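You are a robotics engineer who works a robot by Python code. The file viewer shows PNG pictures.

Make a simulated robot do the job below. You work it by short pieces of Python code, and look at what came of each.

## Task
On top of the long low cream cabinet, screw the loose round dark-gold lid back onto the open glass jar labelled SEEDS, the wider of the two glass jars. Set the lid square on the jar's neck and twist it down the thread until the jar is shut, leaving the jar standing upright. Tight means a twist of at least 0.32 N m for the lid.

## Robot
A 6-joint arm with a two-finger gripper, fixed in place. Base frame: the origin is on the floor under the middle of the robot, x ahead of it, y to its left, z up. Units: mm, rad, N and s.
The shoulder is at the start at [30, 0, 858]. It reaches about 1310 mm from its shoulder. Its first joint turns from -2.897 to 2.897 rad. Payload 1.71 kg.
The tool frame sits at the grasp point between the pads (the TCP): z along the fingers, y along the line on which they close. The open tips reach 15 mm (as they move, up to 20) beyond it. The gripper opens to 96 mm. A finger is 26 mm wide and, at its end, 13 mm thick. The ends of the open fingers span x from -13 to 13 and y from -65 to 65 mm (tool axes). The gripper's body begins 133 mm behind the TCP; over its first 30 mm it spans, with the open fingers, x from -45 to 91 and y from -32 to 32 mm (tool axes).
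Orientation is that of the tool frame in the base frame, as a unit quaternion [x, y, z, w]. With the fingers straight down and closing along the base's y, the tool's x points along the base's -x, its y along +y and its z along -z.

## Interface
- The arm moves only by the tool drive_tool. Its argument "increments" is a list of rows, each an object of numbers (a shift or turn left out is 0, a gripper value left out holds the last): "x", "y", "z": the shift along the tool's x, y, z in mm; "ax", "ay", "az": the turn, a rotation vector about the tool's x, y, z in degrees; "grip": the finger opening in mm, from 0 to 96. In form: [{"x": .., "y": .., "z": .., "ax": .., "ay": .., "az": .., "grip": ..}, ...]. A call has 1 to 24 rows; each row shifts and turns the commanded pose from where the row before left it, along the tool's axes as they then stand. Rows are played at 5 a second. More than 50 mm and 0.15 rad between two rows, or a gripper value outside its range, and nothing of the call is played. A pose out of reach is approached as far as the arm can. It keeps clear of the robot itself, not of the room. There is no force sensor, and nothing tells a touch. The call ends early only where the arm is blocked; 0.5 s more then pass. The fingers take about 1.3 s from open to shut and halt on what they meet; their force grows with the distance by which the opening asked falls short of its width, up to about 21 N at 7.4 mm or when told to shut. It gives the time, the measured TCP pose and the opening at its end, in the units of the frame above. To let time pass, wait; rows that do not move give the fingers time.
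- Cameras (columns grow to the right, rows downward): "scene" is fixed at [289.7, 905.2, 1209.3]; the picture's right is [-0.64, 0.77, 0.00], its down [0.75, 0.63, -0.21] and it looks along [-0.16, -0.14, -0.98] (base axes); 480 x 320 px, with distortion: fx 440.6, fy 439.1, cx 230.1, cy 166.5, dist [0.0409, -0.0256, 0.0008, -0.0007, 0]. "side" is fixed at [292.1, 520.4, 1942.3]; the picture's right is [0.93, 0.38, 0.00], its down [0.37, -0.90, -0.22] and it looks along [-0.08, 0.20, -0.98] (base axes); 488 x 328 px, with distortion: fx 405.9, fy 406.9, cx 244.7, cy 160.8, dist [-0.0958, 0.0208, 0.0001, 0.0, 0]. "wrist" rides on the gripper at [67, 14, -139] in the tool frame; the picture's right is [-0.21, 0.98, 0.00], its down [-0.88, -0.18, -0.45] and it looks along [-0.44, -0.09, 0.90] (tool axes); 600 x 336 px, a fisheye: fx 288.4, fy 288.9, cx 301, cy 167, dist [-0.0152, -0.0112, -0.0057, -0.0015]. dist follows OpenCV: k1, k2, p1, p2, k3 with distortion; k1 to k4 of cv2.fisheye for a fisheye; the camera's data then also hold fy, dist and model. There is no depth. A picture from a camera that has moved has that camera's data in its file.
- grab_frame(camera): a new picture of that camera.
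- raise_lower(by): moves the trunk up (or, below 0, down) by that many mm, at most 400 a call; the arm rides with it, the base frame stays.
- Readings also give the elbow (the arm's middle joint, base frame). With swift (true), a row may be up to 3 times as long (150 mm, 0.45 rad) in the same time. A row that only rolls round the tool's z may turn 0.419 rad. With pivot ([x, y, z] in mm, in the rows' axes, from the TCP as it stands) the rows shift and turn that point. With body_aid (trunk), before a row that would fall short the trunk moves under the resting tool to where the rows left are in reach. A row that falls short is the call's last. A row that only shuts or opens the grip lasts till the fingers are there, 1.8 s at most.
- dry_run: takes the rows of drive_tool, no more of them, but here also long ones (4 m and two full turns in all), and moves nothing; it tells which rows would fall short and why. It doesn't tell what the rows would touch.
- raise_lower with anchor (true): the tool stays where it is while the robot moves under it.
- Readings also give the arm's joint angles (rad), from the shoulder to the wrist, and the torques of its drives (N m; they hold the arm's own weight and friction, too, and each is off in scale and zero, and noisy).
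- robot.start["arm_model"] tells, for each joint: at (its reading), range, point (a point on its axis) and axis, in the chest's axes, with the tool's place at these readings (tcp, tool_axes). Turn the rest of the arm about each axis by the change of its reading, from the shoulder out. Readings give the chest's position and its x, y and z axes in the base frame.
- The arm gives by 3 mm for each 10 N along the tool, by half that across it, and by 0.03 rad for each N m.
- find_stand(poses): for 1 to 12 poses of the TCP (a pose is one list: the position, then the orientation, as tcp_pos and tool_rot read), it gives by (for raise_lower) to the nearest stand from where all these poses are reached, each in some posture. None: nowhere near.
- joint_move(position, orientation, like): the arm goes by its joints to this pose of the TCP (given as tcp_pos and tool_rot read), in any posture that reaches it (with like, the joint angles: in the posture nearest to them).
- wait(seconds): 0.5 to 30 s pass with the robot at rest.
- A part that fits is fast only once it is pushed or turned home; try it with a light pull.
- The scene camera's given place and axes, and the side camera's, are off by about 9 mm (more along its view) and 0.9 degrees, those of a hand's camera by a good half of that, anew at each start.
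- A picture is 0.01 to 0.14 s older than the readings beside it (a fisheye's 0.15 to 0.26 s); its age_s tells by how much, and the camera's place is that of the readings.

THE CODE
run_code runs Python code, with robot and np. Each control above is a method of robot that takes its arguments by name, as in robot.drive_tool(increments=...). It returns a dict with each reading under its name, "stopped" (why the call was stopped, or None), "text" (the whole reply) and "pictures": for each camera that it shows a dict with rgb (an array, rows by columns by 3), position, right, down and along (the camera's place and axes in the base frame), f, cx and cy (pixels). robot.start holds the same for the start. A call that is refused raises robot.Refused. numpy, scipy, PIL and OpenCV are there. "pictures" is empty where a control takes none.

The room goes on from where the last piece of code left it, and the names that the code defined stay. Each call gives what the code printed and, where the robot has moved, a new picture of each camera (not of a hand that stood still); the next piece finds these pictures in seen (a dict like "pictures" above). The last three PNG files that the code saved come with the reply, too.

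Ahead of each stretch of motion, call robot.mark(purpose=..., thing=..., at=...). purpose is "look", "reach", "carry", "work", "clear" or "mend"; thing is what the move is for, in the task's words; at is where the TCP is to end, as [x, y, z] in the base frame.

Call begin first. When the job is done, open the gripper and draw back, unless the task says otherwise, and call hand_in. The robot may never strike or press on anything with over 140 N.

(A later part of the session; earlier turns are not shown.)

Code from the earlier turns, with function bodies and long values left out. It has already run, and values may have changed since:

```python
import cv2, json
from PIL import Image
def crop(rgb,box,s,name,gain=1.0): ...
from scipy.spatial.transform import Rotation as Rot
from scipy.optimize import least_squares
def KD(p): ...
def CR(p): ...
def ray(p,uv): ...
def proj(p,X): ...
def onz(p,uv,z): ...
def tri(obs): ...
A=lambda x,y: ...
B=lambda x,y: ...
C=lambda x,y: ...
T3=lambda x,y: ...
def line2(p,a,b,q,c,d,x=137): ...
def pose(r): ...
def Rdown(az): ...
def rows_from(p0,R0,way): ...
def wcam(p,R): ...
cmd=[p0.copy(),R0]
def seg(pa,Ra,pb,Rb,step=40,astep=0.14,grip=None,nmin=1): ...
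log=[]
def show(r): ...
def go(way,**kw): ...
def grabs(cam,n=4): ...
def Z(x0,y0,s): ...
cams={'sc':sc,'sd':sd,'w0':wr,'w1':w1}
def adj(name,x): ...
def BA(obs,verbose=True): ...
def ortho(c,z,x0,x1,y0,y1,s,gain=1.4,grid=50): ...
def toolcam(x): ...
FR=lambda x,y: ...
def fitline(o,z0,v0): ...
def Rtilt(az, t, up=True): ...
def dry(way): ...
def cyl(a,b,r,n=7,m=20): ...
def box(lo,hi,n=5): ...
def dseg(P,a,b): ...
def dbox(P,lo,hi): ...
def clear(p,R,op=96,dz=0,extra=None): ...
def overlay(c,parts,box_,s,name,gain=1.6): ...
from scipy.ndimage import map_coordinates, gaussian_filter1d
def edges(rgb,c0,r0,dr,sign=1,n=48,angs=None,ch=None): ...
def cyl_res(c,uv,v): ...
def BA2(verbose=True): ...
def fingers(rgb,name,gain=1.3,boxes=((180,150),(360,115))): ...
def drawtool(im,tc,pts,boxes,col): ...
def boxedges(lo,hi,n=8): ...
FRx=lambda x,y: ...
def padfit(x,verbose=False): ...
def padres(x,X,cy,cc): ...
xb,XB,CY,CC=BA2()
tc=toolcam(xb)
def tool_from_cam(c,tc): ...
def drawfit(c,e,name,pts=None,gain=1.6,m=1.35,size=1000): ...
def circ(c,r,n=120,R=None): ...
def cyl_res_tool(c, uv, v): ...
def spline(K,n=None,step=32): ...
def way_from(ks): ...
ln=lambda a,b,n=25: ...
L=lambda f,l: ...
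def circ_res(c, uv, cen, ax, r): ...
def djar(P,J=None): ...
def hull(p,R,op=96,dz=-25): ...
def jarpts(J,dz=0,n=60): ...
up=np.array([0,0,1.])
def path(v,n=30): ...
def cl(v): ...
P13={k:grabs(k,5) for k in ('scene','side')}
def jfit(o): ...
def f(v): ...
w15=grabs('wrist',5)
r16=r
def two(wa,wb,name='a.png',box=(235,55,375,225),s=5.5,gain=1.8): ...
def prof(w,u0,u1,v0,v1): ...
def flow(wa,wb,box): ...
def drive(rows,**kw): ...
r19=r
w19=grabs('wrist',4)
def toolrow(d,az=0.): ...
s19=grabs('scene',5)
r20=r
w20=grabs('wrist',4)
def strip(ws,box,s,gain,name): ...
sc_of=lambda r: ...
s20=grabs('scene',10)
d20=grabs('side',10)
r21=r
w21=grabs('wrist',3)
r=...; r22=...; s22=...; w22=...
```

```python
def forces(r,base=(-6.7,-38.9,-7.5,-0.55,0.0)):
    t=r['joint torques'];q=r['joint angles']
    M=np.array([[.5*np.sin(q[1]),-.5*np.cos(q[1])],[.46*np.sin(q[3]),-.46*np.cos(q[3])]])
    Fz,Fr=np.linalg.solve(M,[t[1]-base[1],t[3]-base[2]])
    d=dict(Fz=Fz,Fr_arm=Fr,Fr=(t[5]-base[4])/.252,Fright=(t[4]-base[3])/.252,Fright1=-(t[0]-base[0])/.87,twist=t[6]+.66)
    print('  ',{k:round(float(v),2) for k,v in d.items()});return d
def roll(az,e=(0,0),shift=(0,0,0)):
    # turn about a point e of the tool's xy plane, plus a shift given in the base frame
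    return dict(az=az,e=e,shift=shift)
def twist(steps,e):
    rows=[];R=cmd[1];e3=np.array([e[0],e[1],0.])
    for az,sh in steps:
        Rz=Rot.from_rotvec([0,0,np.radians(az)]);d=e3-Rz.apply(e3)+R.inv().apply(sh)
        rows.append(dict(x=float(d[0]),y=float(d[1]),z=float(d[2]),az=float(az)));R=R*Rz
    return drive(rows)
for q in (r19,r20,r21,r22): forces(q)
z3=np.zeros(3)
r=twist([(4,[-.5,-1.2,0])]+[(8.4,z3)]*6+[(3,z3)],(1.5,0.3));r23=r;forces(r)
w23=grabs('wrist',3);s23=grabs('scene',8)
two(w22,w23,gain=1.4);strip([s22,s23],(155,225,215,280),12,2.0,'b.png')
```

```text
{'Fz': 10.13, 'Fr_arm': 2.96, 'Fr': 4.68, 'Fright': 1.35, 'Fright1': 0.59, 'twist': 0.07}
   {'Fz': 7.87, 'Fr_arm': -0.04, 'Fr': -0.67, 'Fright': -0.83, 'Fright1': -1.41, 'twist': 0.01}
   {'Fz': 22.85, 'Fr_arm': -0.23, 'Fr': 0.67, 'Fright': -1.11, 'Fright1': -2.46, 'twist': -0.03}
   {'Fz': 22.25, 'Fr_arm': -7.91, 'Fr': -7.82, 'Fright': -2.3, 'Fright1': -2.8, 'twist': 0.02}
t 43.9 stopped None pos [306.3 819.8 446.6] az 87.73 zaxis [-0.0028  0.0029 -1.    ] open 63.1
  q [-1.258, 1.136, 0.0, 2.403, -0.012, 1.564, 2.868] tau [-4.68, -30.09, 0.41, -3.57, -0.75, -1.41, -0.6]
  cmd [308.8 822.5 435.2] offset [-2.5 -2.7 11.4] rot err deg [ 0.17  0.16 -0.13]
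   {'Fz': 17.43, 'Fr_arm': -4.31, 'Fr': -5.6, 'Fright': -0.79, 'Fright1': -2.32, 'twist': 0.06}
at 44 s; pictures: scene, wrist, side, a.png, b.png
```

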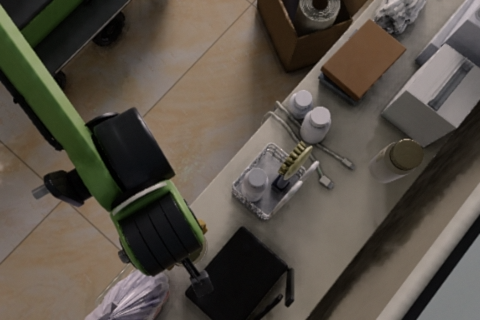

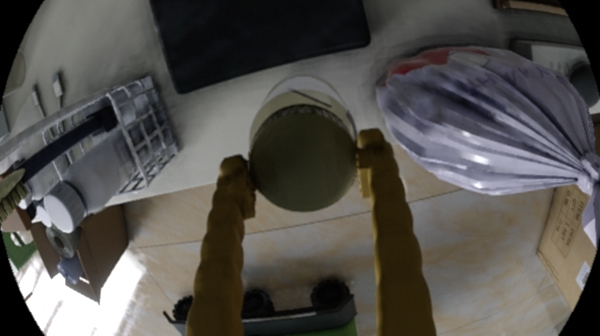

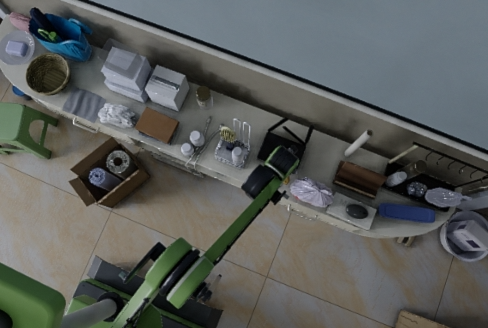

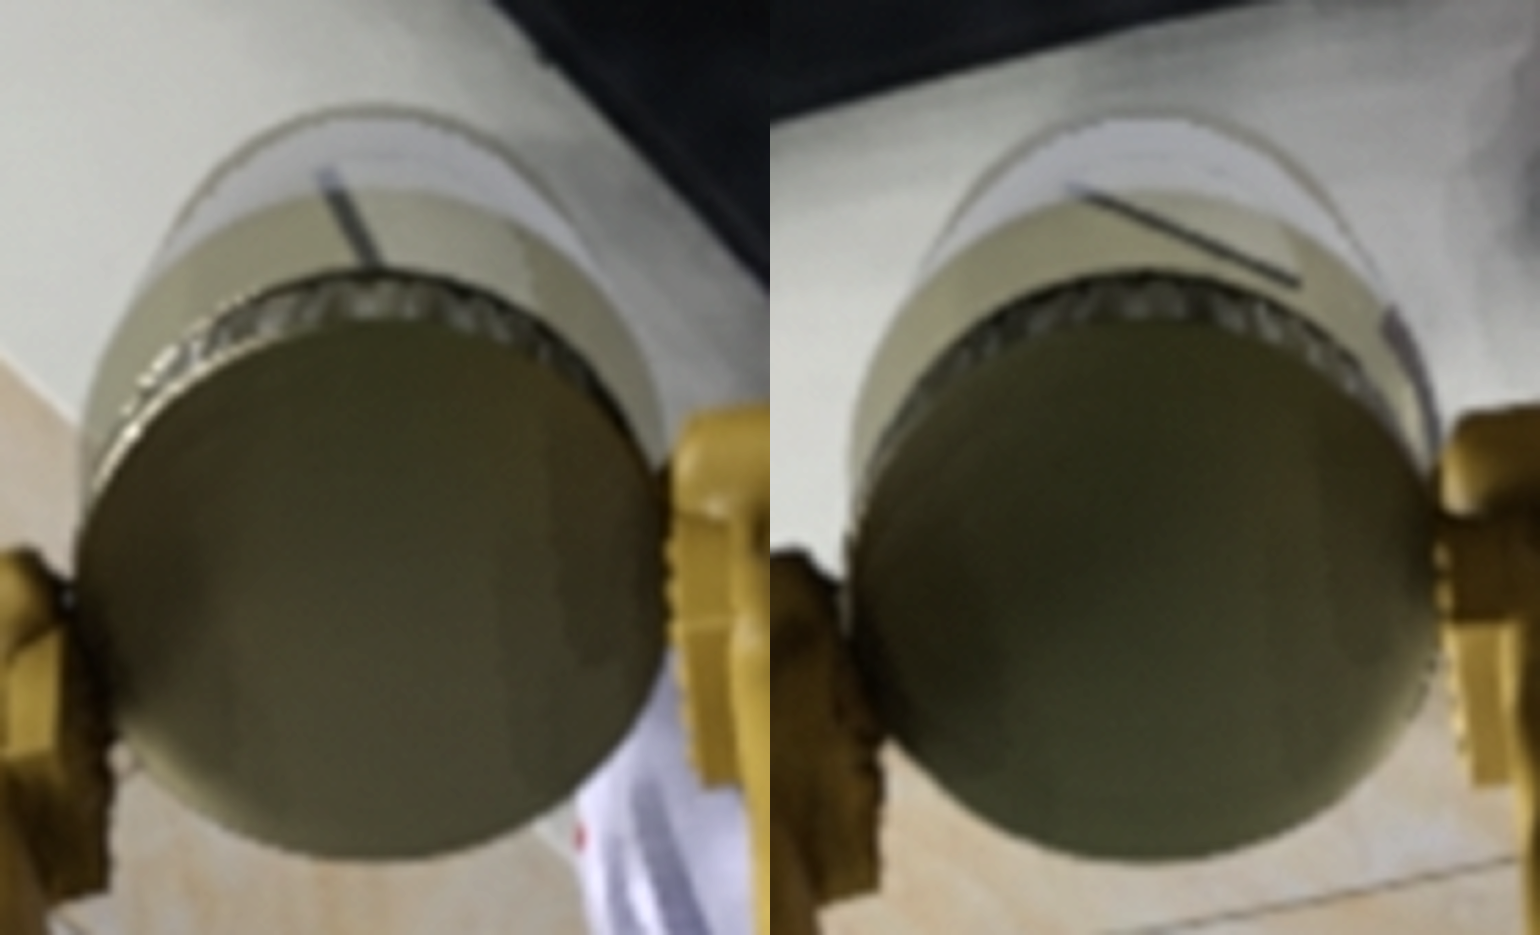

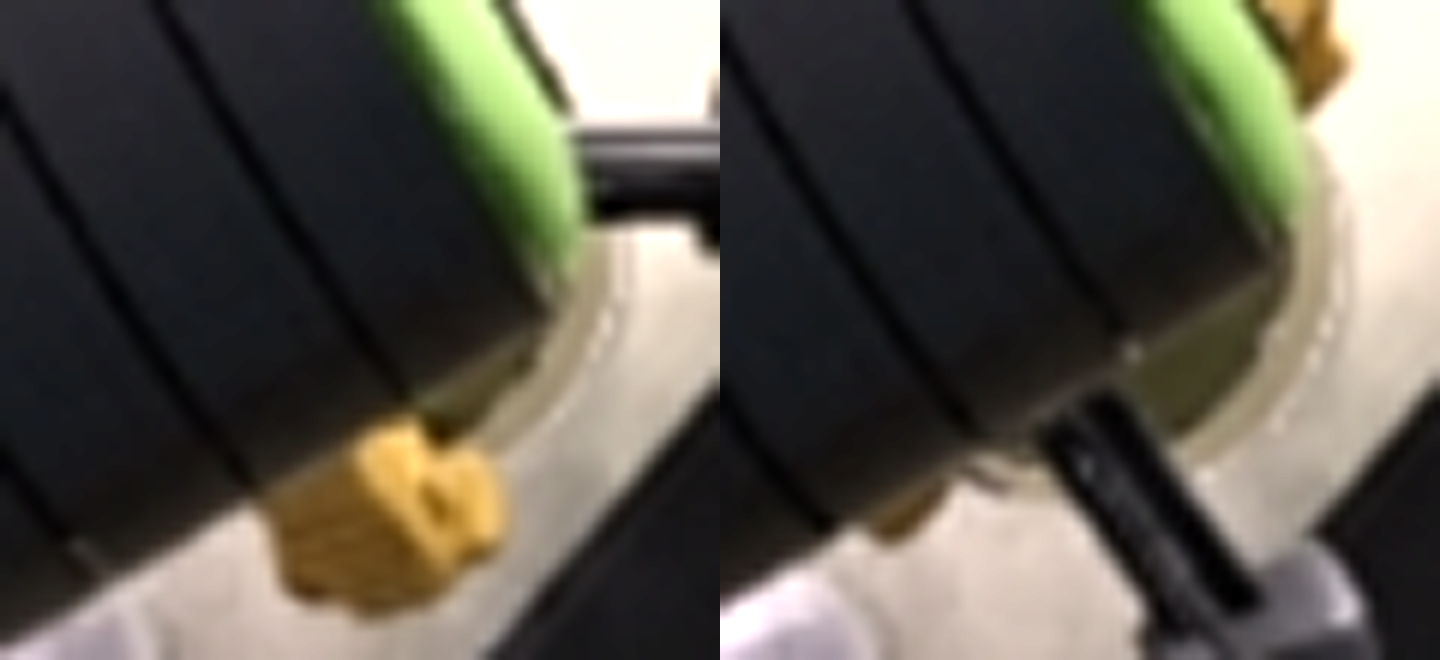

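```python
JC=np.array([308.5,823.9,442.0])
robot.mark(purpose='work',thing='dark-gold lid',at=[307,824,446])
r=drive([toolrow([-.2,-.5,3.5]),toolrow([-.2,-.3,3.3]),dict(grip=78.)]);forces(r);r24=r
w24=grabs('wrist',4)
assert r['opening']>74
d=JC-cmd[0]
r=drive([toolrow(d,-8.)]+[dict(az=-23.)]*13+[dict(az=-16.),dict(az=-7.),dict(az=0.)]);forces(r);r25=r
w25=grabs('wrist',5)
two(w24,w25,gain=1.6,box=(225,55,385,225),s=4.8)
```

```text
t 45.0 stopped None pos [307.4 821.3 445.4] az 87.57 zaxis [ 0.0014  0.0014 -1.    ] open 78.4
  q [-1.258, 1.138, 0.0, 2.403, -0.017, 1.566, 2.869] tau [-6.69, -38.9, 0.72, -8.02, -0.7, 0.07, -0.7]
  cmd [308.4 821.7 442. ] offset [-1.  -0.4  3.4] rot err deg [-0.08  0.08  0.03]
   {'Fz': -0.5, 'Fr_arm': -1.08, 'Fr': 0.28, 'Fright': -0.6, 'Fright1': -0.01, 'twist': -0.04}
t 48.8 stopped None pos [308.4 824.2 446.7] az 57.49 zaxis [ 0.001  -0.0018 -1.    ] open 78.4
  q [-1.258, 1.141, 0.0, 2.395, -0.016, 1.567, -2.887] tau [-6.58, -38.84, 0.81, -7.7, -0.53, -0.01, -0.65]
  cmd [308.5 823.9 442. ] offset [-0.1  0.3  4.7] rot err deg [-0.1  -0.06  0.11]
   {'Fz': -0.1, 'Fr_arm': -0.5, 'Fr': -0.04, 'Fright': 0.08, 'Fright1': -0.14, 'twist': 0.01}
at 49 s; pictures: scene, wrist, side, a.png
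```

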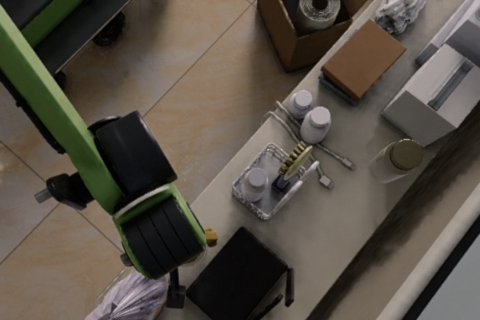

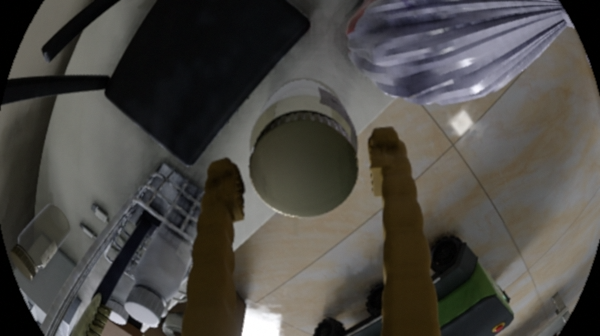

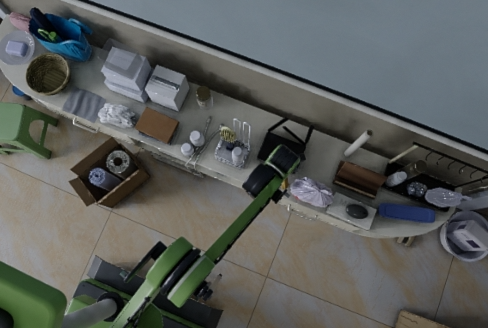

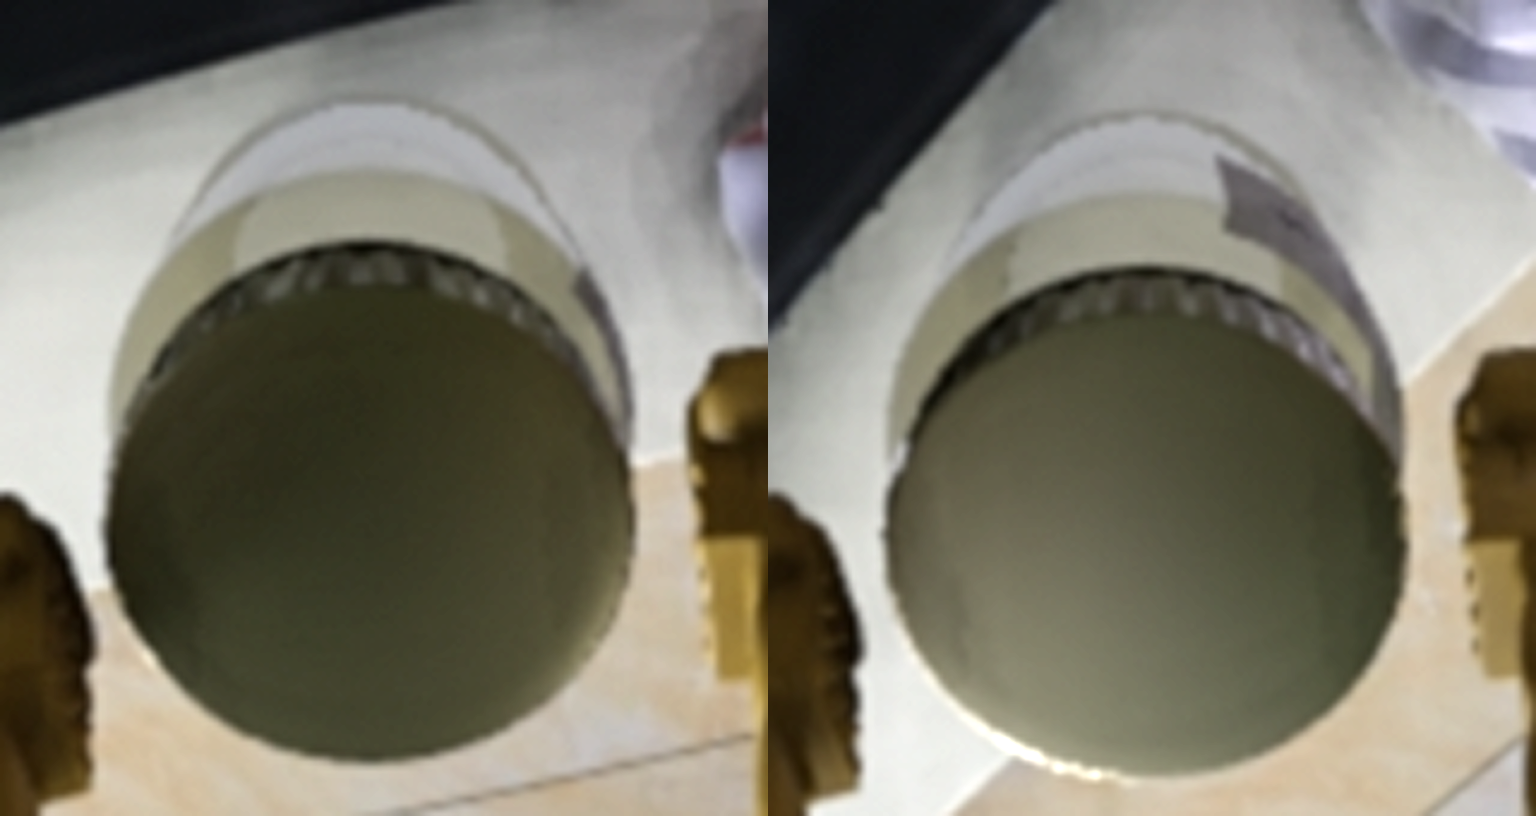

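```python
robot.mark(purpose='work',thing='dark-gold lid',at=[308,824,445])
r=drive([dict(grip=52.),dict(z=4.),dict(z=4.),dict(z=2.)]);F=forces(r);r26=r
w26=grabs('wrist',3)
if abs(F['Fr'])<4 and abs(F['Fright'])<4 and F['Fz']<35:
    r=drive([dict(az=10.),dict(az=18.),dict(az=18.),dict(az=10.),dict(az=4.),dict(az=0.)]);forces(r);r27=r
    w27=grabs('wrist',3)
    two(w26,w27,gain=1.6)
```

```text
t 50.6 stopped None pos [306.6 824.9 443.9] az 57.64 zaxis [-0.0035 -0.0019 -1.    ] open 64.0
  q [-1.258, 1.147, 0.0, 2.398, -0.012, 1.567, -2.889] tau [-4.19, -31.57, 0.81, -1.76, -1.27, 0.13, -0.67]
  cmd [308.5 823.9 432. ] offset [-1.9  1.  11.9] rot err deg [ 0.11 -0.2  -0.04]
   {'Fz': 16.77, 'Fr_arm': 1.53, 'Fr': 0.52, 'Fright': -2.86, 'Fright1': -2.89, 'twist': -0.01}
t 51.9 stopped None pos [306.9 824.  443. ] az -1.83 zaxis [-4.e-03  1.e-04 -1.e+00] open 64.0
  q [-1.257, 1.147, 0.0, 2.398, -0.01, 1.567, -1.854] tau [-6.22, -31.29, 0.58, -1.66, -0.68, -0.26, -0.41]
  cmd [308.5 823.9 432. ] offset [-1.6  0.1 11. ] rot err deg [-0.   -0.23 -0.57]
   {'Fz': 17.3, 'Fr_arm': 1.34, 'Fr': -1.03, 'Fright': -0.52, 'Fright1': -0.55, 'twist': 0.25}
at 52 s; pictures: scene, wrist, side, a.png
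```

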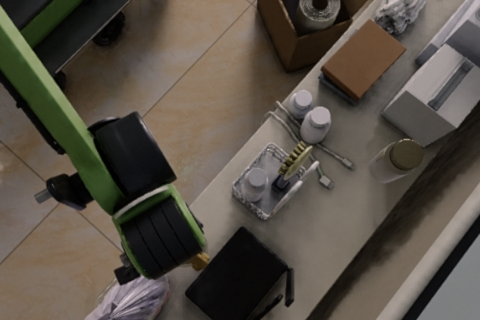

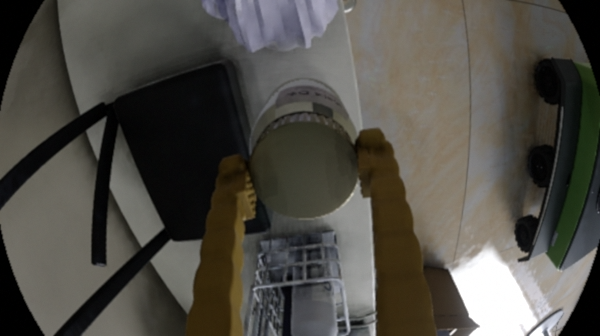

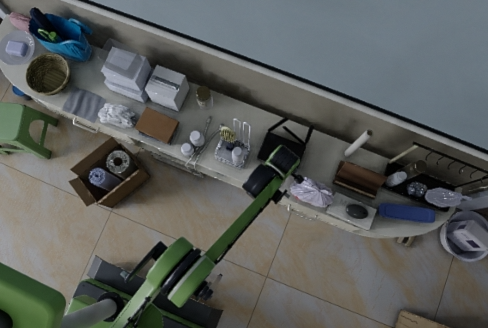

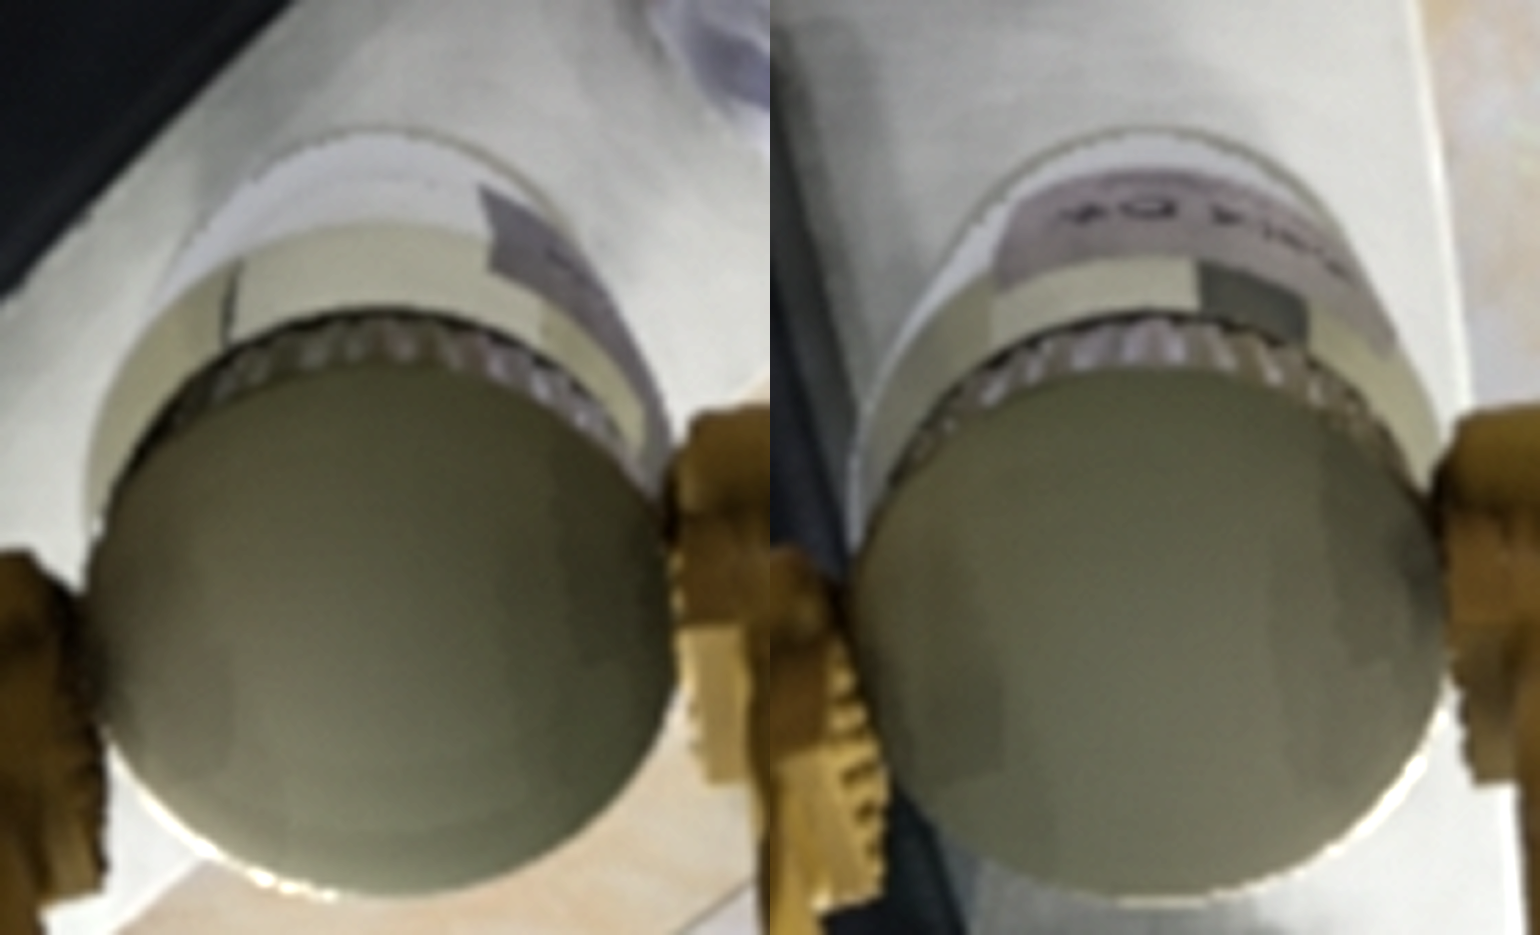

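```python
def label_az(w,uv,J,rad=37.2):
    cams['tmp']=w;c=adj('tmp',xb[:18]);d=ray(c,uv);o=c['position']
    a=d[:2]@d[:2];b=2*d[:2]@(o[:2]-J);cc=(o[:2]-J)@(o[:2]-J)-rad**2;t=(-b-np.sqrt(b*b-4*a*cc))/(2*a);P_=o+t*d
    return round(float(np.degrees(np.arctan2(P_[1]-J[1],P_[0]-J[0]))),1),round(float(P_[2]),1)
def axis_of(w):
    cams['tmp']=w;return tool_from_cam(adj('tmp',xb[:18]),tc)[0][:2]
U=Z(235,55,5.5)
print('w26',label_az(w26,U(482,186),axis_of(w26)),label_az(w26,U(492,240),axis_of(w26)))
print('w27',label_az(w27,U(1020-770,198),axis_of(w27)),label_az(w27,U(998-770,255),axis_of(w27)))
U2=Z(225,55,4.8)
print('w25',label_az(w25,U2(1216-768,156),axis_of(w25)),label_az(w25,U2(1226-768,210),axis_of(w25)))
strip([w25,w26,w27],(255,70,365,135),4.6,1.7,'a.png')
crop(w27['rgb'],(240,65,368,135),10,'b.png',1.9)
print([ (round(q['joint torques'][6],2)) for q in log])
```

```text
w26 (24.7, 382.7) (26.3, 416.0)
w27 (12.3, 382.2) (12.6, 413.9)
w25 (29.2, 383.2) (30.4, 420.6)
[-0.72, -0.69, -0.61, -0.68, -0.63, -0.61, -0.75, -0.75, -0.72, -0.63, -0.72, -0.64, -0.7, -0.7, -0.66, -0.64, -0.66, -0.65, -0.63, -0.86, -0.71, -0.59, -0.65, -0.69, -0.64, -0.6, -0.7, -0.65, -0.67, -0.41]
at 52 s; pictures: a.png, b.png
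```

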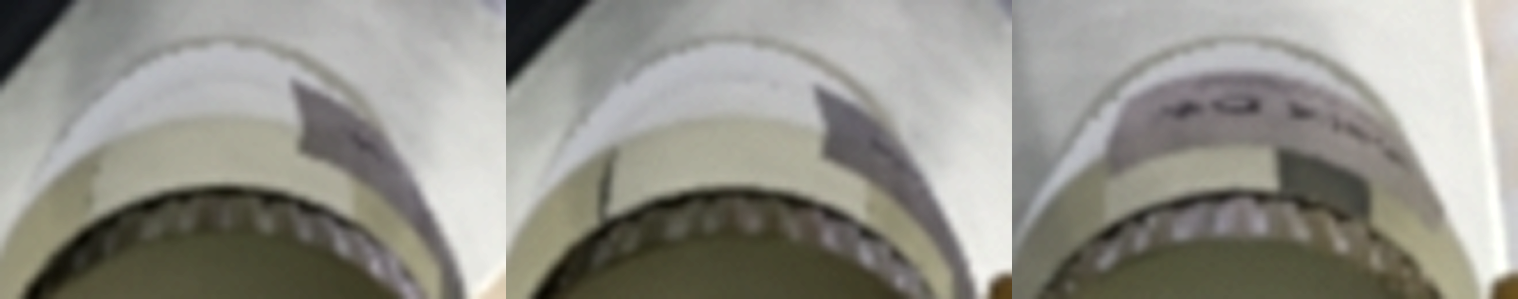

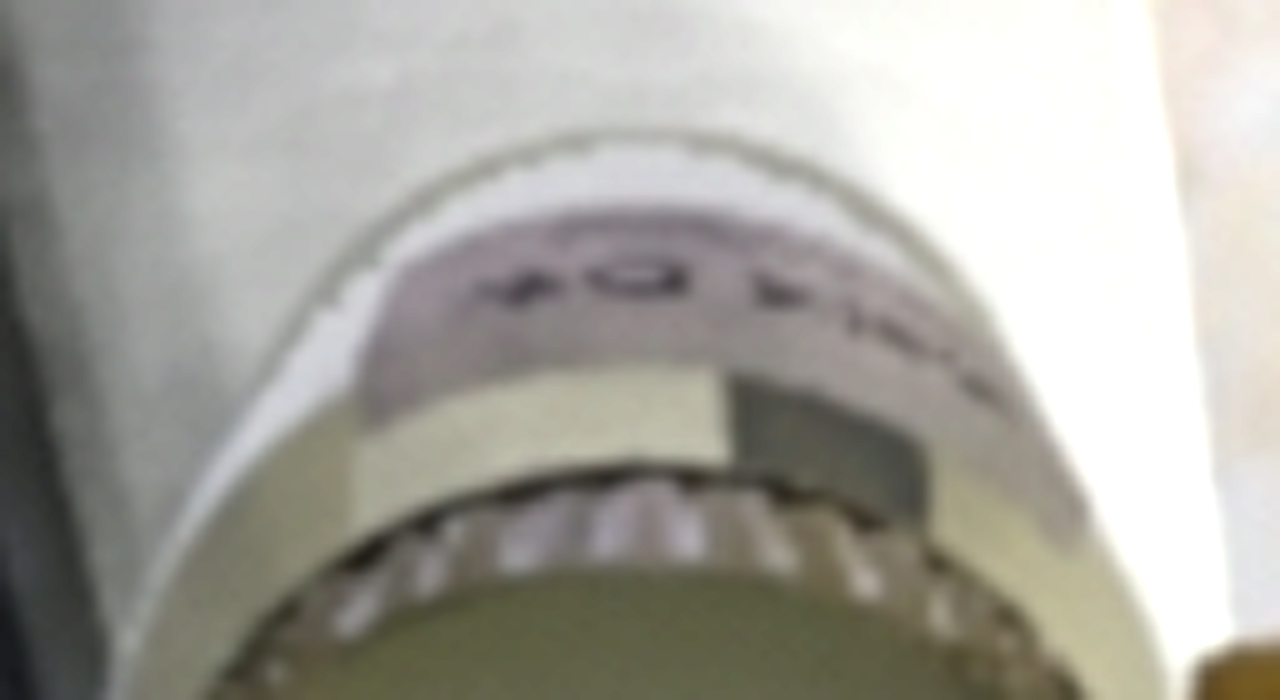

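```python
r=drive([dict(z=3.),dict(z=2.5),dict(z=1.)]);F=forces(r);r28=r
w28=grabs('wrist',3)
print('lid shift',flow(w27,w28,(280,114,330,126)),'label shift',flow(w27,w28,(272,84,335,100)))
if F['Fz']<45 and r['opening']<67:
    r=drive([dict(az=5.),dict(az=6.),dict(az=4.),dict(az=0.)]);forces(r);r29=r
    w29=grabs('wrist',3)
    print('lid shift',flow(w28,w29,(280,114,330,126)))
    two(w28,w29,gain=1.7)
```

```text
t 52.8 stopped None pos [307.4 825.2 440.7] az -1.95 zaxis [ 1.e-04  6.e-03 -1.e+00] open 64.6
  q [-1.257, 1.15, 0.0, 2.403, -0.012, 1.564, -1.85] tau [-5.56, -28.39, 0.59, 1.58, -0.86, 1.08, -0.42]
  cmd [308.5 823.9 425.5] offset [-1.1  1.3 15.2] rot err deg [ 0.34 -0.01 -0.45]
   {'Fz': 24.85, 'Fr_arm': 4.07, 'Fr': 4.29, 'Fright': -1.23, 'Fright1': -1.31, 'twist': 0.24}
lid shift [-0.25  1.47] label shift [0.03 0.49]
t 54.0 stopped None pos [307.1 822.8 440.6] az -16.91 zaxis [ 0.0043  0.0014 -1.    ] open 64.6
  q [-1.258, 1.15, 0.0, 2.405, -0.016, 1.566, -1.588] tau [-6.61, -26.41, 0.49, 0.68, -0.49, -0.33, -0.4]
  cmd [308.5 823.9 425.5] offset [-1.4 -1.1 15.1] rot err deg [ 0.15  0.21 -0.49]
   {'Fz': 27.11, 'Fr_arm': -0.58, 'Fr': -1.31, 'Fright': 0.24, 'Fright1': -0.1, 'twist': 0.26}
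lid shift [-0.04  0.01]
at 54 s; pictures: scene, wrist, side, a.png
```

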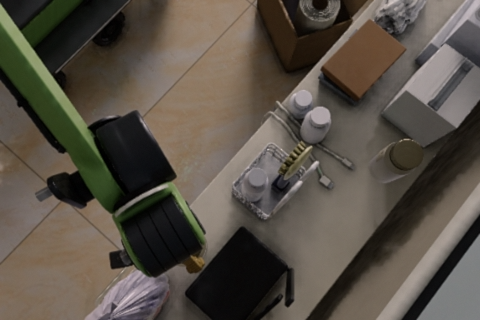

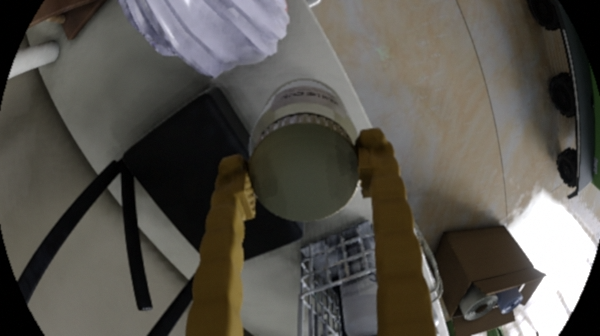

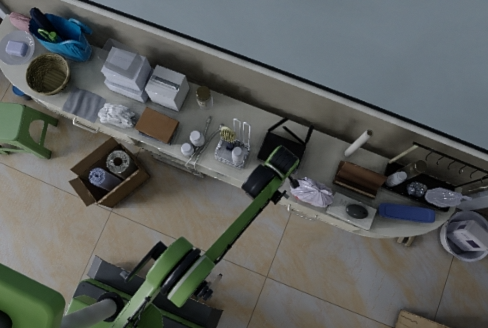

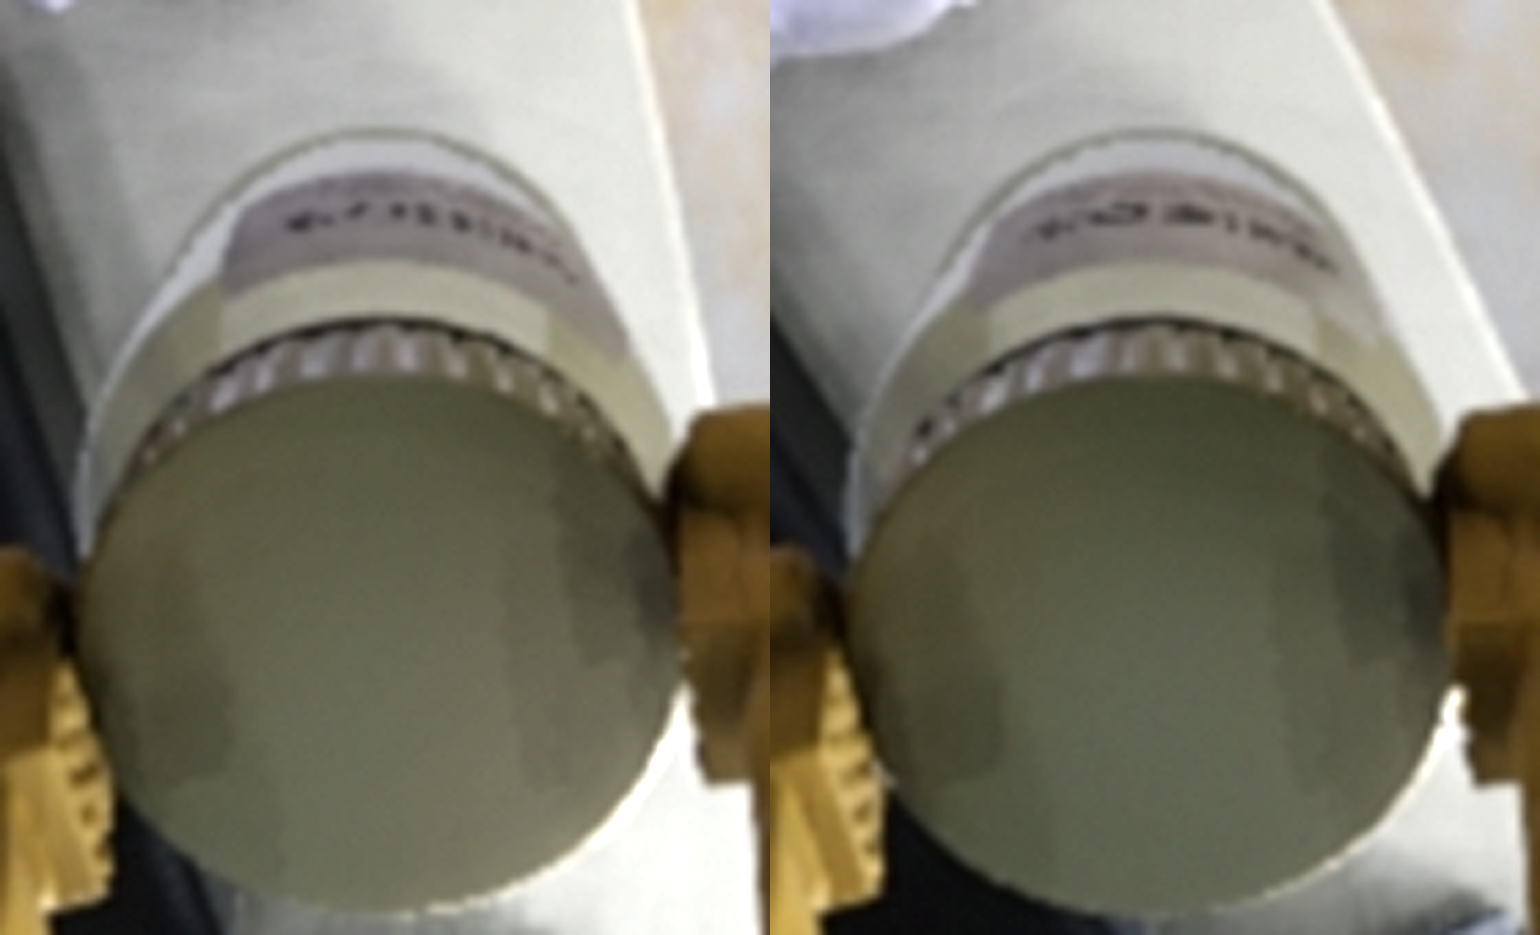

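```python
print('label shift 28->29',flow(w28,w29,(268,88,286,110)))
prev=w29
for i in range(3):
    r=drive([dict(az=.3),dict(az=.3)]);forces(r)
    w=grabs('wrist',3);print('   label',flow(prev,w,(266,88,286,110)),'lid',flow(prev,w,(280,114,330,126)),'bg',flow(prev,w,(150,100,240,150)));prev=w
w30=prev;r30=r
```

```text
label shift 28->29 [-2.54  2.22]
t 54.5 stopped None pos [307.2 822.6 440.6] az -17.25 zaxis [ 0.0029  0.0056 -1.    ] open 64.6
  q [-1.258, 1.148, 0.0, 2.407, -0.016, 1.562, -1.583] tau [-6.66, -25.85, 0.46, 0.56, -0.7, -0.07, -0.29]
  cmd [308.5 823.9 425.5] offset [-1.3 -1.3 15.1] rot err deg [ 0.36  0.06 -0.75]
   {'Fz': 27.9, 'Fr_arm': -1.59, 'Fr': -0.28, 'Fright': -0.6, 'Fright1': -0.05, 'twist': 0.37}
   label [-0.13  0.36] lid [0.04 0.05] bg [0.16 0.94]
t 55.1 stopped None pos [307.1 822.6 440.6] az -17.72 zaxis [ 6.e-04  4.e-03 -1.e+00] open 64.6
  q [-1.258, 1.148, 0.0, 2.407, -0.016, 1.562, -1.574] tau [-6.09, -26.79, 0.62, 0.22, -0.36, -0.33, -0.37]
  cmd [308.5 823.9 425.5] offset [-1.4 -1.3 15.1] rot err deg [ 0.23 -0.04 -0.88]
   {'Fz': 26.12, 'Fr_arm': -0.98, 'Fr': -1.31, 'Fright': 0.75, 'Fright1': -0.7, 'twist': 0.29}
   label [-0.08 -0.08] lid [0.01 0.01] bg [0.42 1.08]
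t 55.9 stopped None pos [307.1 822.7 440.5] az -18.64 zaxis [ 6.0e-04  3.9e-03 -1.0e+00] open 64.6
  q [-1.257, 1.148, 0.0, 2.405, -0.014, 1.564, -1.559] tau [-6.1, -26.36, 0.94, 0.9, -0.62, -0.16, -0.28]
  cmd [308.5 823.9 425.5] offset [-1.4 -1.2 15. ] rot err deg [ 0.23 -0.04 -0.56]
   {'Fz': 27.41, 'Fr_arm': -0.21, 'Fr': -0.63, 'Fright': -0.28, 'Fright1': -0.69, 'twist': 0.38}
   label [-0.09  0.  ] lid [-0.01 -0.01] bg [0.33 1.17]
at 56 s; pictures: scene, wrist, side
```

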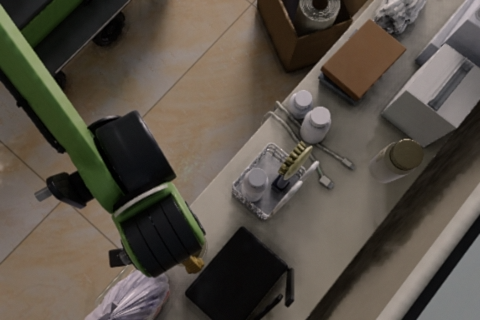

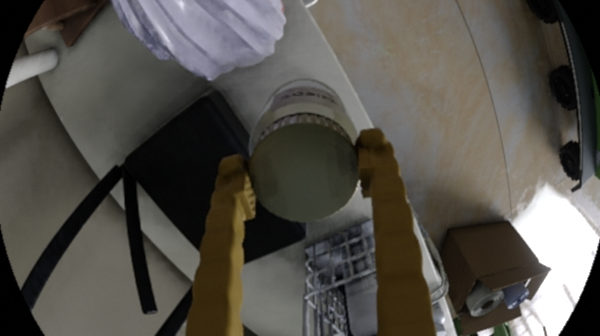

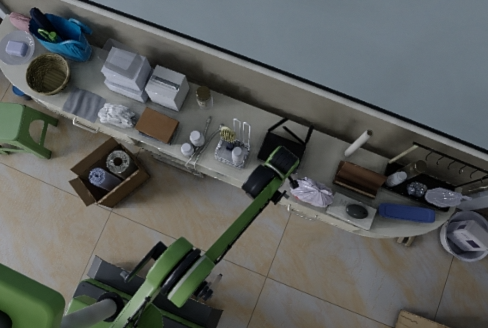

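```python
r=drive([dict(grip=0.),dict(z=1.),dict(z=1.),dict(z=1.),dict(z=.5)]);F=forces(r);r31=r
w31=grabs('wrist',3)
print('lid shift',flow(w30,w31,(280,114,330,126)),'label shift',flow(w30,w31,(272,84,335,100)))
two(w30,w31,gain=1.7)
```

```text
t 57.1 stopped None pos [307.7 822.6 440. ] az -19.00 zaxis [-0.0013  0.0043 -1.    ] open 64.8
  q [-1.257, 1.152, 0.0, 2.403, -0.012, 1.567, -1.553] tau [-4.42, -23.24, 0.44, 1.03, -0.89, -1.01, -0.48]
  cmd [308.5 823.9 422. ] offset [-0.8 -1.3 18. ] rot err deg [ 0.21 -0.15 -0.2 ]
   {'Fz': 32.34, 'Fr_arm': -4.37, 'Fr': -4.01, 'Fright': -1.35, 'Fright1': -2.62, 'twist': 0.18}
lid shift [0.02 0.04] label shift [-0.05 -0.04]
at 57 s; pictures: scene, wrist, side, a.png
```

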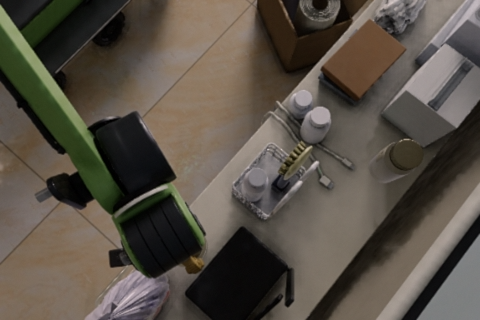

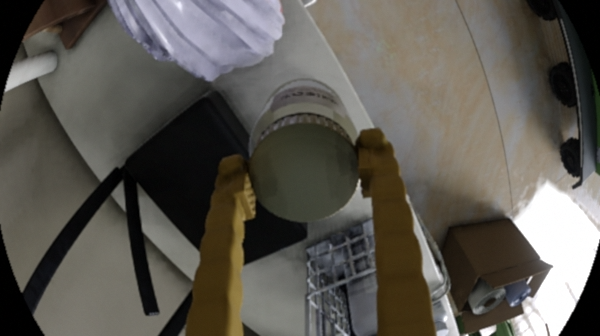

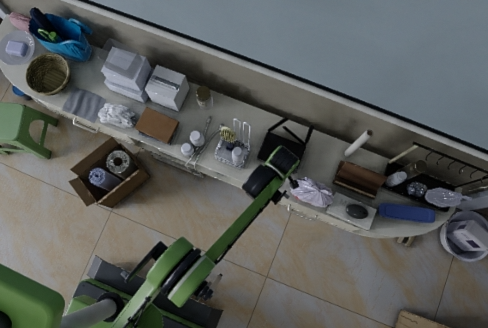

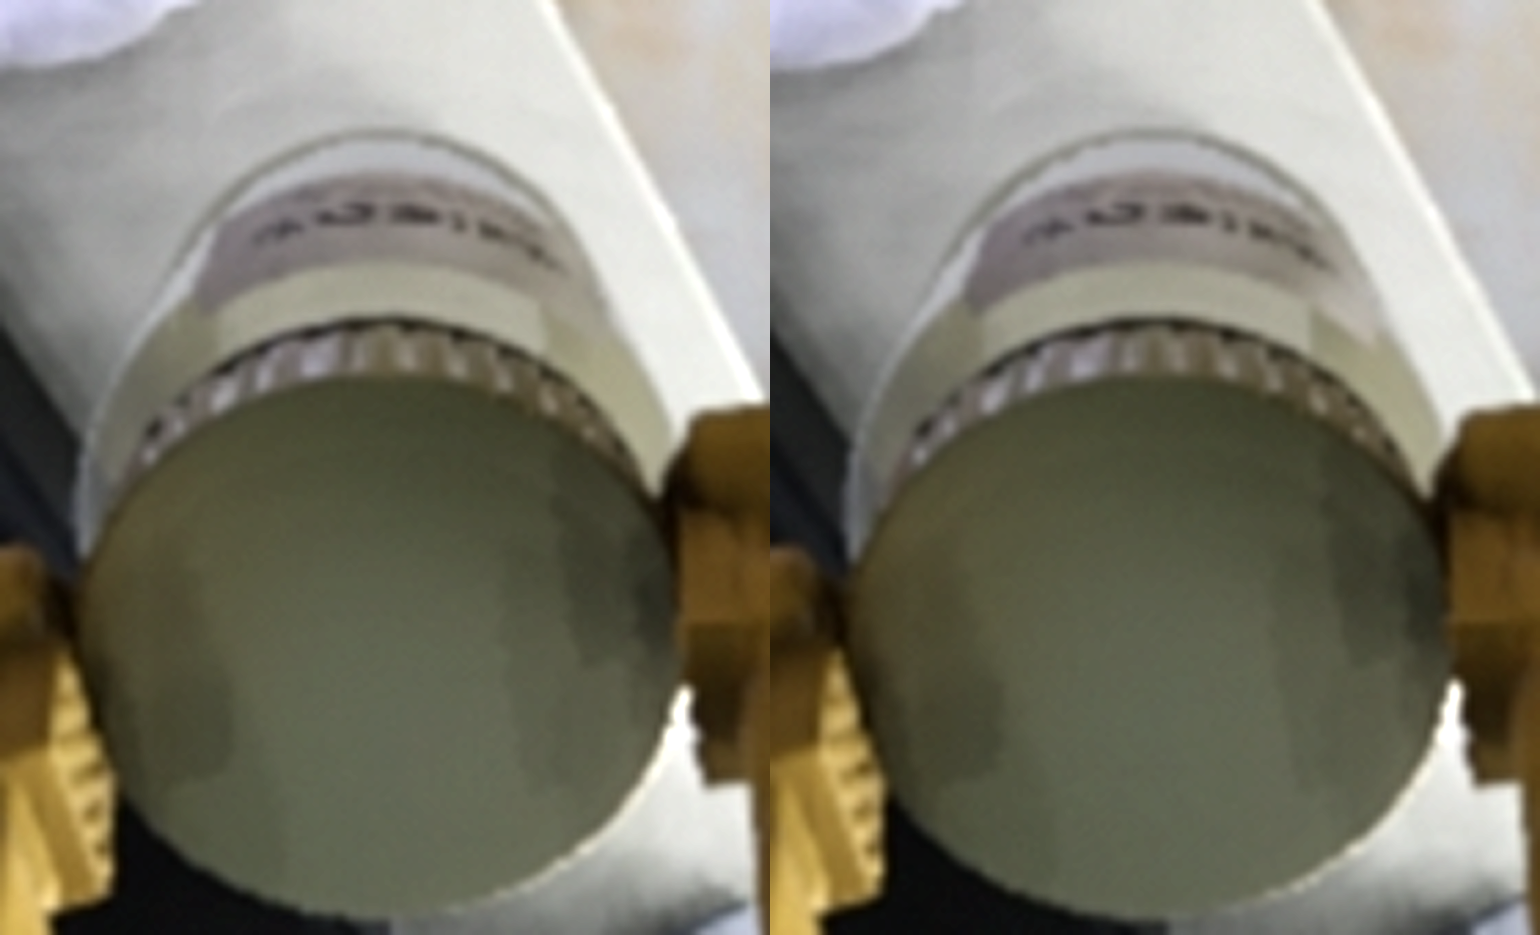

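```python
def lidfit(w,c0,name=None):
    tcw=dict(tc);tcw['rgb']=w['rgb'];g=w['rgb'].astype(float)
    # near edge of the top face: change from the smooth top to the knurled side; far edge: change to the background
    n=72;angs=np.linspace(0,2*np.pi,n,endpoint=False)
    pts=[]
    for a in np.r_[angs[4:31],angs[47:63]]:
        ex=np.array([np.cos(a)*54.5,np.sin(a)*49.5]);ss=np.arange(.86,1.12,.002)
        uv=np.array(c0)+ss[:,None]*ex;pr=np.array([map_coordinates(g[...,k],[uv[:,1],uv[:,0]],order=3) for k in range(3)]).T
        d=np.linalg.norm(pr-pr[:15].mean(0),axis=1);th=max(10,.4*d.max()) if a<3.2 else max(8,.3*d.max())
        i=np.argmax(d>th);pts.append(uv[i])
    pts=np.array(pts)
    s=least_squares(lambda v:circ_res(tcw,pts,np.array(v),up,31.5),[0,0,7],loss='soft_l1',f_scale=.3)
    if name: drawfit(tcw,pts,name,proj(tcw,circ(s.x,31.5)),size=800)
    return s.x.round(1),np.median(np.abs(s.fun)).round(2)
for k,w,c0,nm in (('w15',w15,(303,161.5),None),('w21',w21,(303,162),'a.png'),('w23',w23,(303,162),None),('w24',w24,(302,164),None),('w25',w25,(303.5,168.5),'b.png'),('w26',w26,(304,169.5),None),('w27',w27,(304,170),None),('w31',w31,(304,172.5),'c.png')):
    print(k,lidfit(w,c0,nm))
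```

```text
w15 (array([0.2, 0.2, 8.5]), np.float64(0.33))
w21 (array([-0.5, -0.4,  8.5]), np.float64(0.17))
w23 (array([ 1.2, -0.3,  5.8]), np.float64(0.32))
w24 (array([ 1.2, -1.1,  4.1]), np.float64(0.3))
w25 (array([-3.5, -0.3,  7. ]), np.float64(0.25))
w26 (array([-4.2,  0.2,  6.5]), np.float64(0.15))
w27 (array([-3. , -0.9,  4.5]), np.float64(0.28))
w31 (array([-3. , -0.9,  1.3]), np.float64(0.28))
at 57 s; pictures: a.png, b.png, c.png
```

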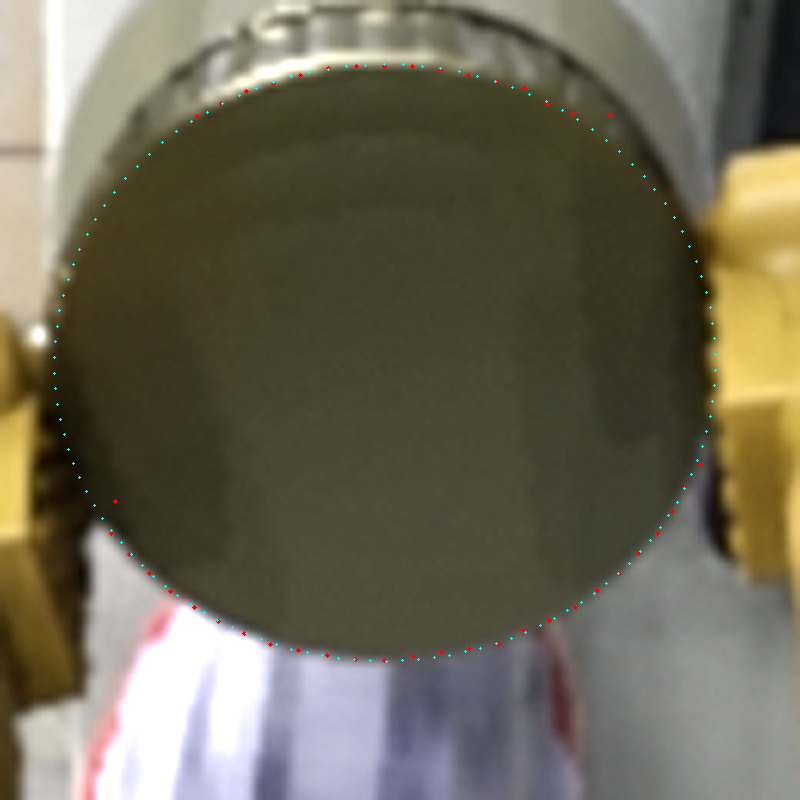

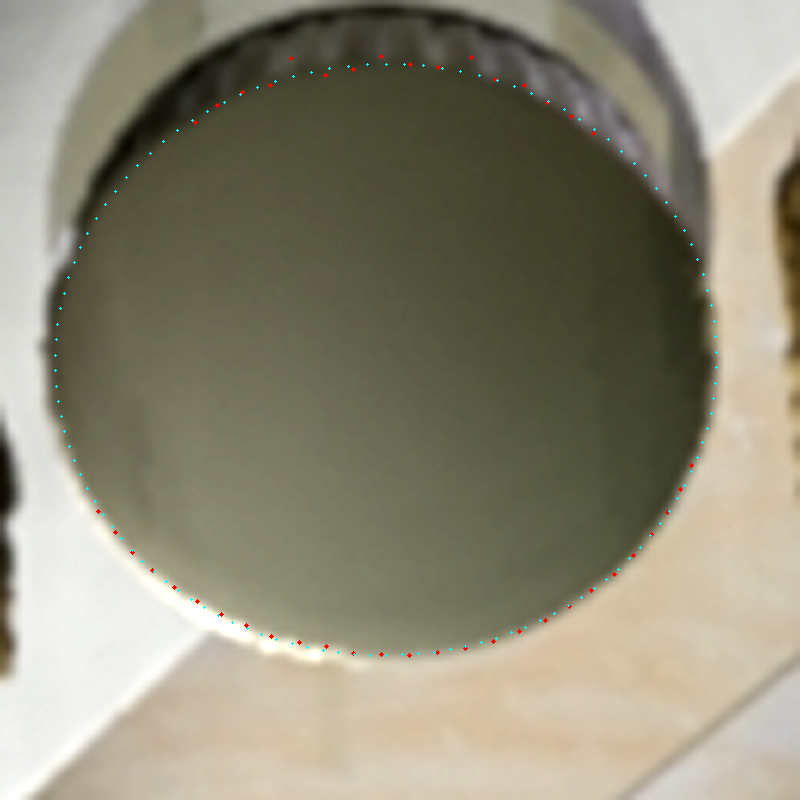

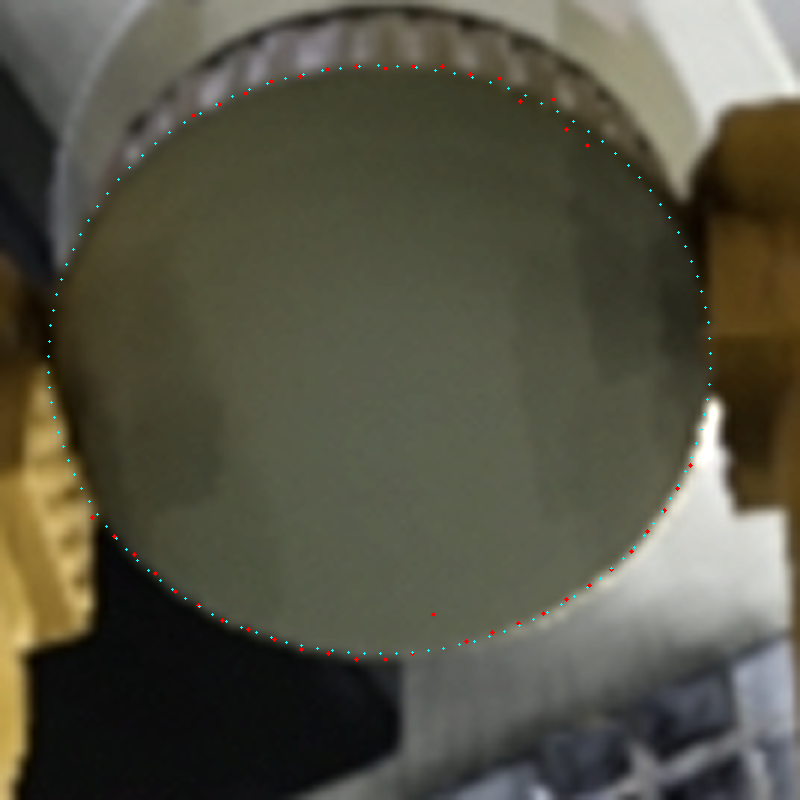

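```python
r=drive([toolrow([-.25,-.25,-1.2]),toolrow([-.25,-.25,-1.2]),toolrow([0,0,-.8])]);F=forces(r);r32=r
w32=grabs('wrist',3)
sl=flow(w31,w32,(280,114,330,126));print('lid shift',sl)
if abs(sl[1])<.8 and F['Fz']<50:
    r=twist([(1.5,z3),(2,z3),(2,z3),(2,z3),(1.5,z3),(.7,z3),(.3,z3)],(-1.4,0));forces(r);r33=r
    w33=grabs('wrist',3)
    print('lid shift',flow(w32,w33,(280,114,330,126)),'label',flow(w32,w33,(264,88,286,112)),flow(w32,w33,(278,90,335,104)))
    two(w32,w33,gain=1.7)
```

```text
t 58.1 stopped None pos [307.4 822.9 438.4] az -19.11 zaxis [ 0.0013  0.0079 -1.    ] open 65.6
  q [-1.257, 1.154, 0.0, 2.41, -0.012, 1.562, -1.552] tau [-8.12, -22.69, 0.4, 4.9, -0.43, 0.7, -0.57]
  cmd [308.  823.4 418.8] offset [-0.6 -0.5 19.6] rot err deg [ 0.45 -0.08 -0.09]
   {'Fz': 36.85, 'Fr_arm': 3.14, 'Fr': 2.78, 'Fright': 0.48, 'Fright1': 1.63, 'twist': 0.09}
lid shift [-0.03  1.22]
at 58 s; pictures: scene, wrist, side
```

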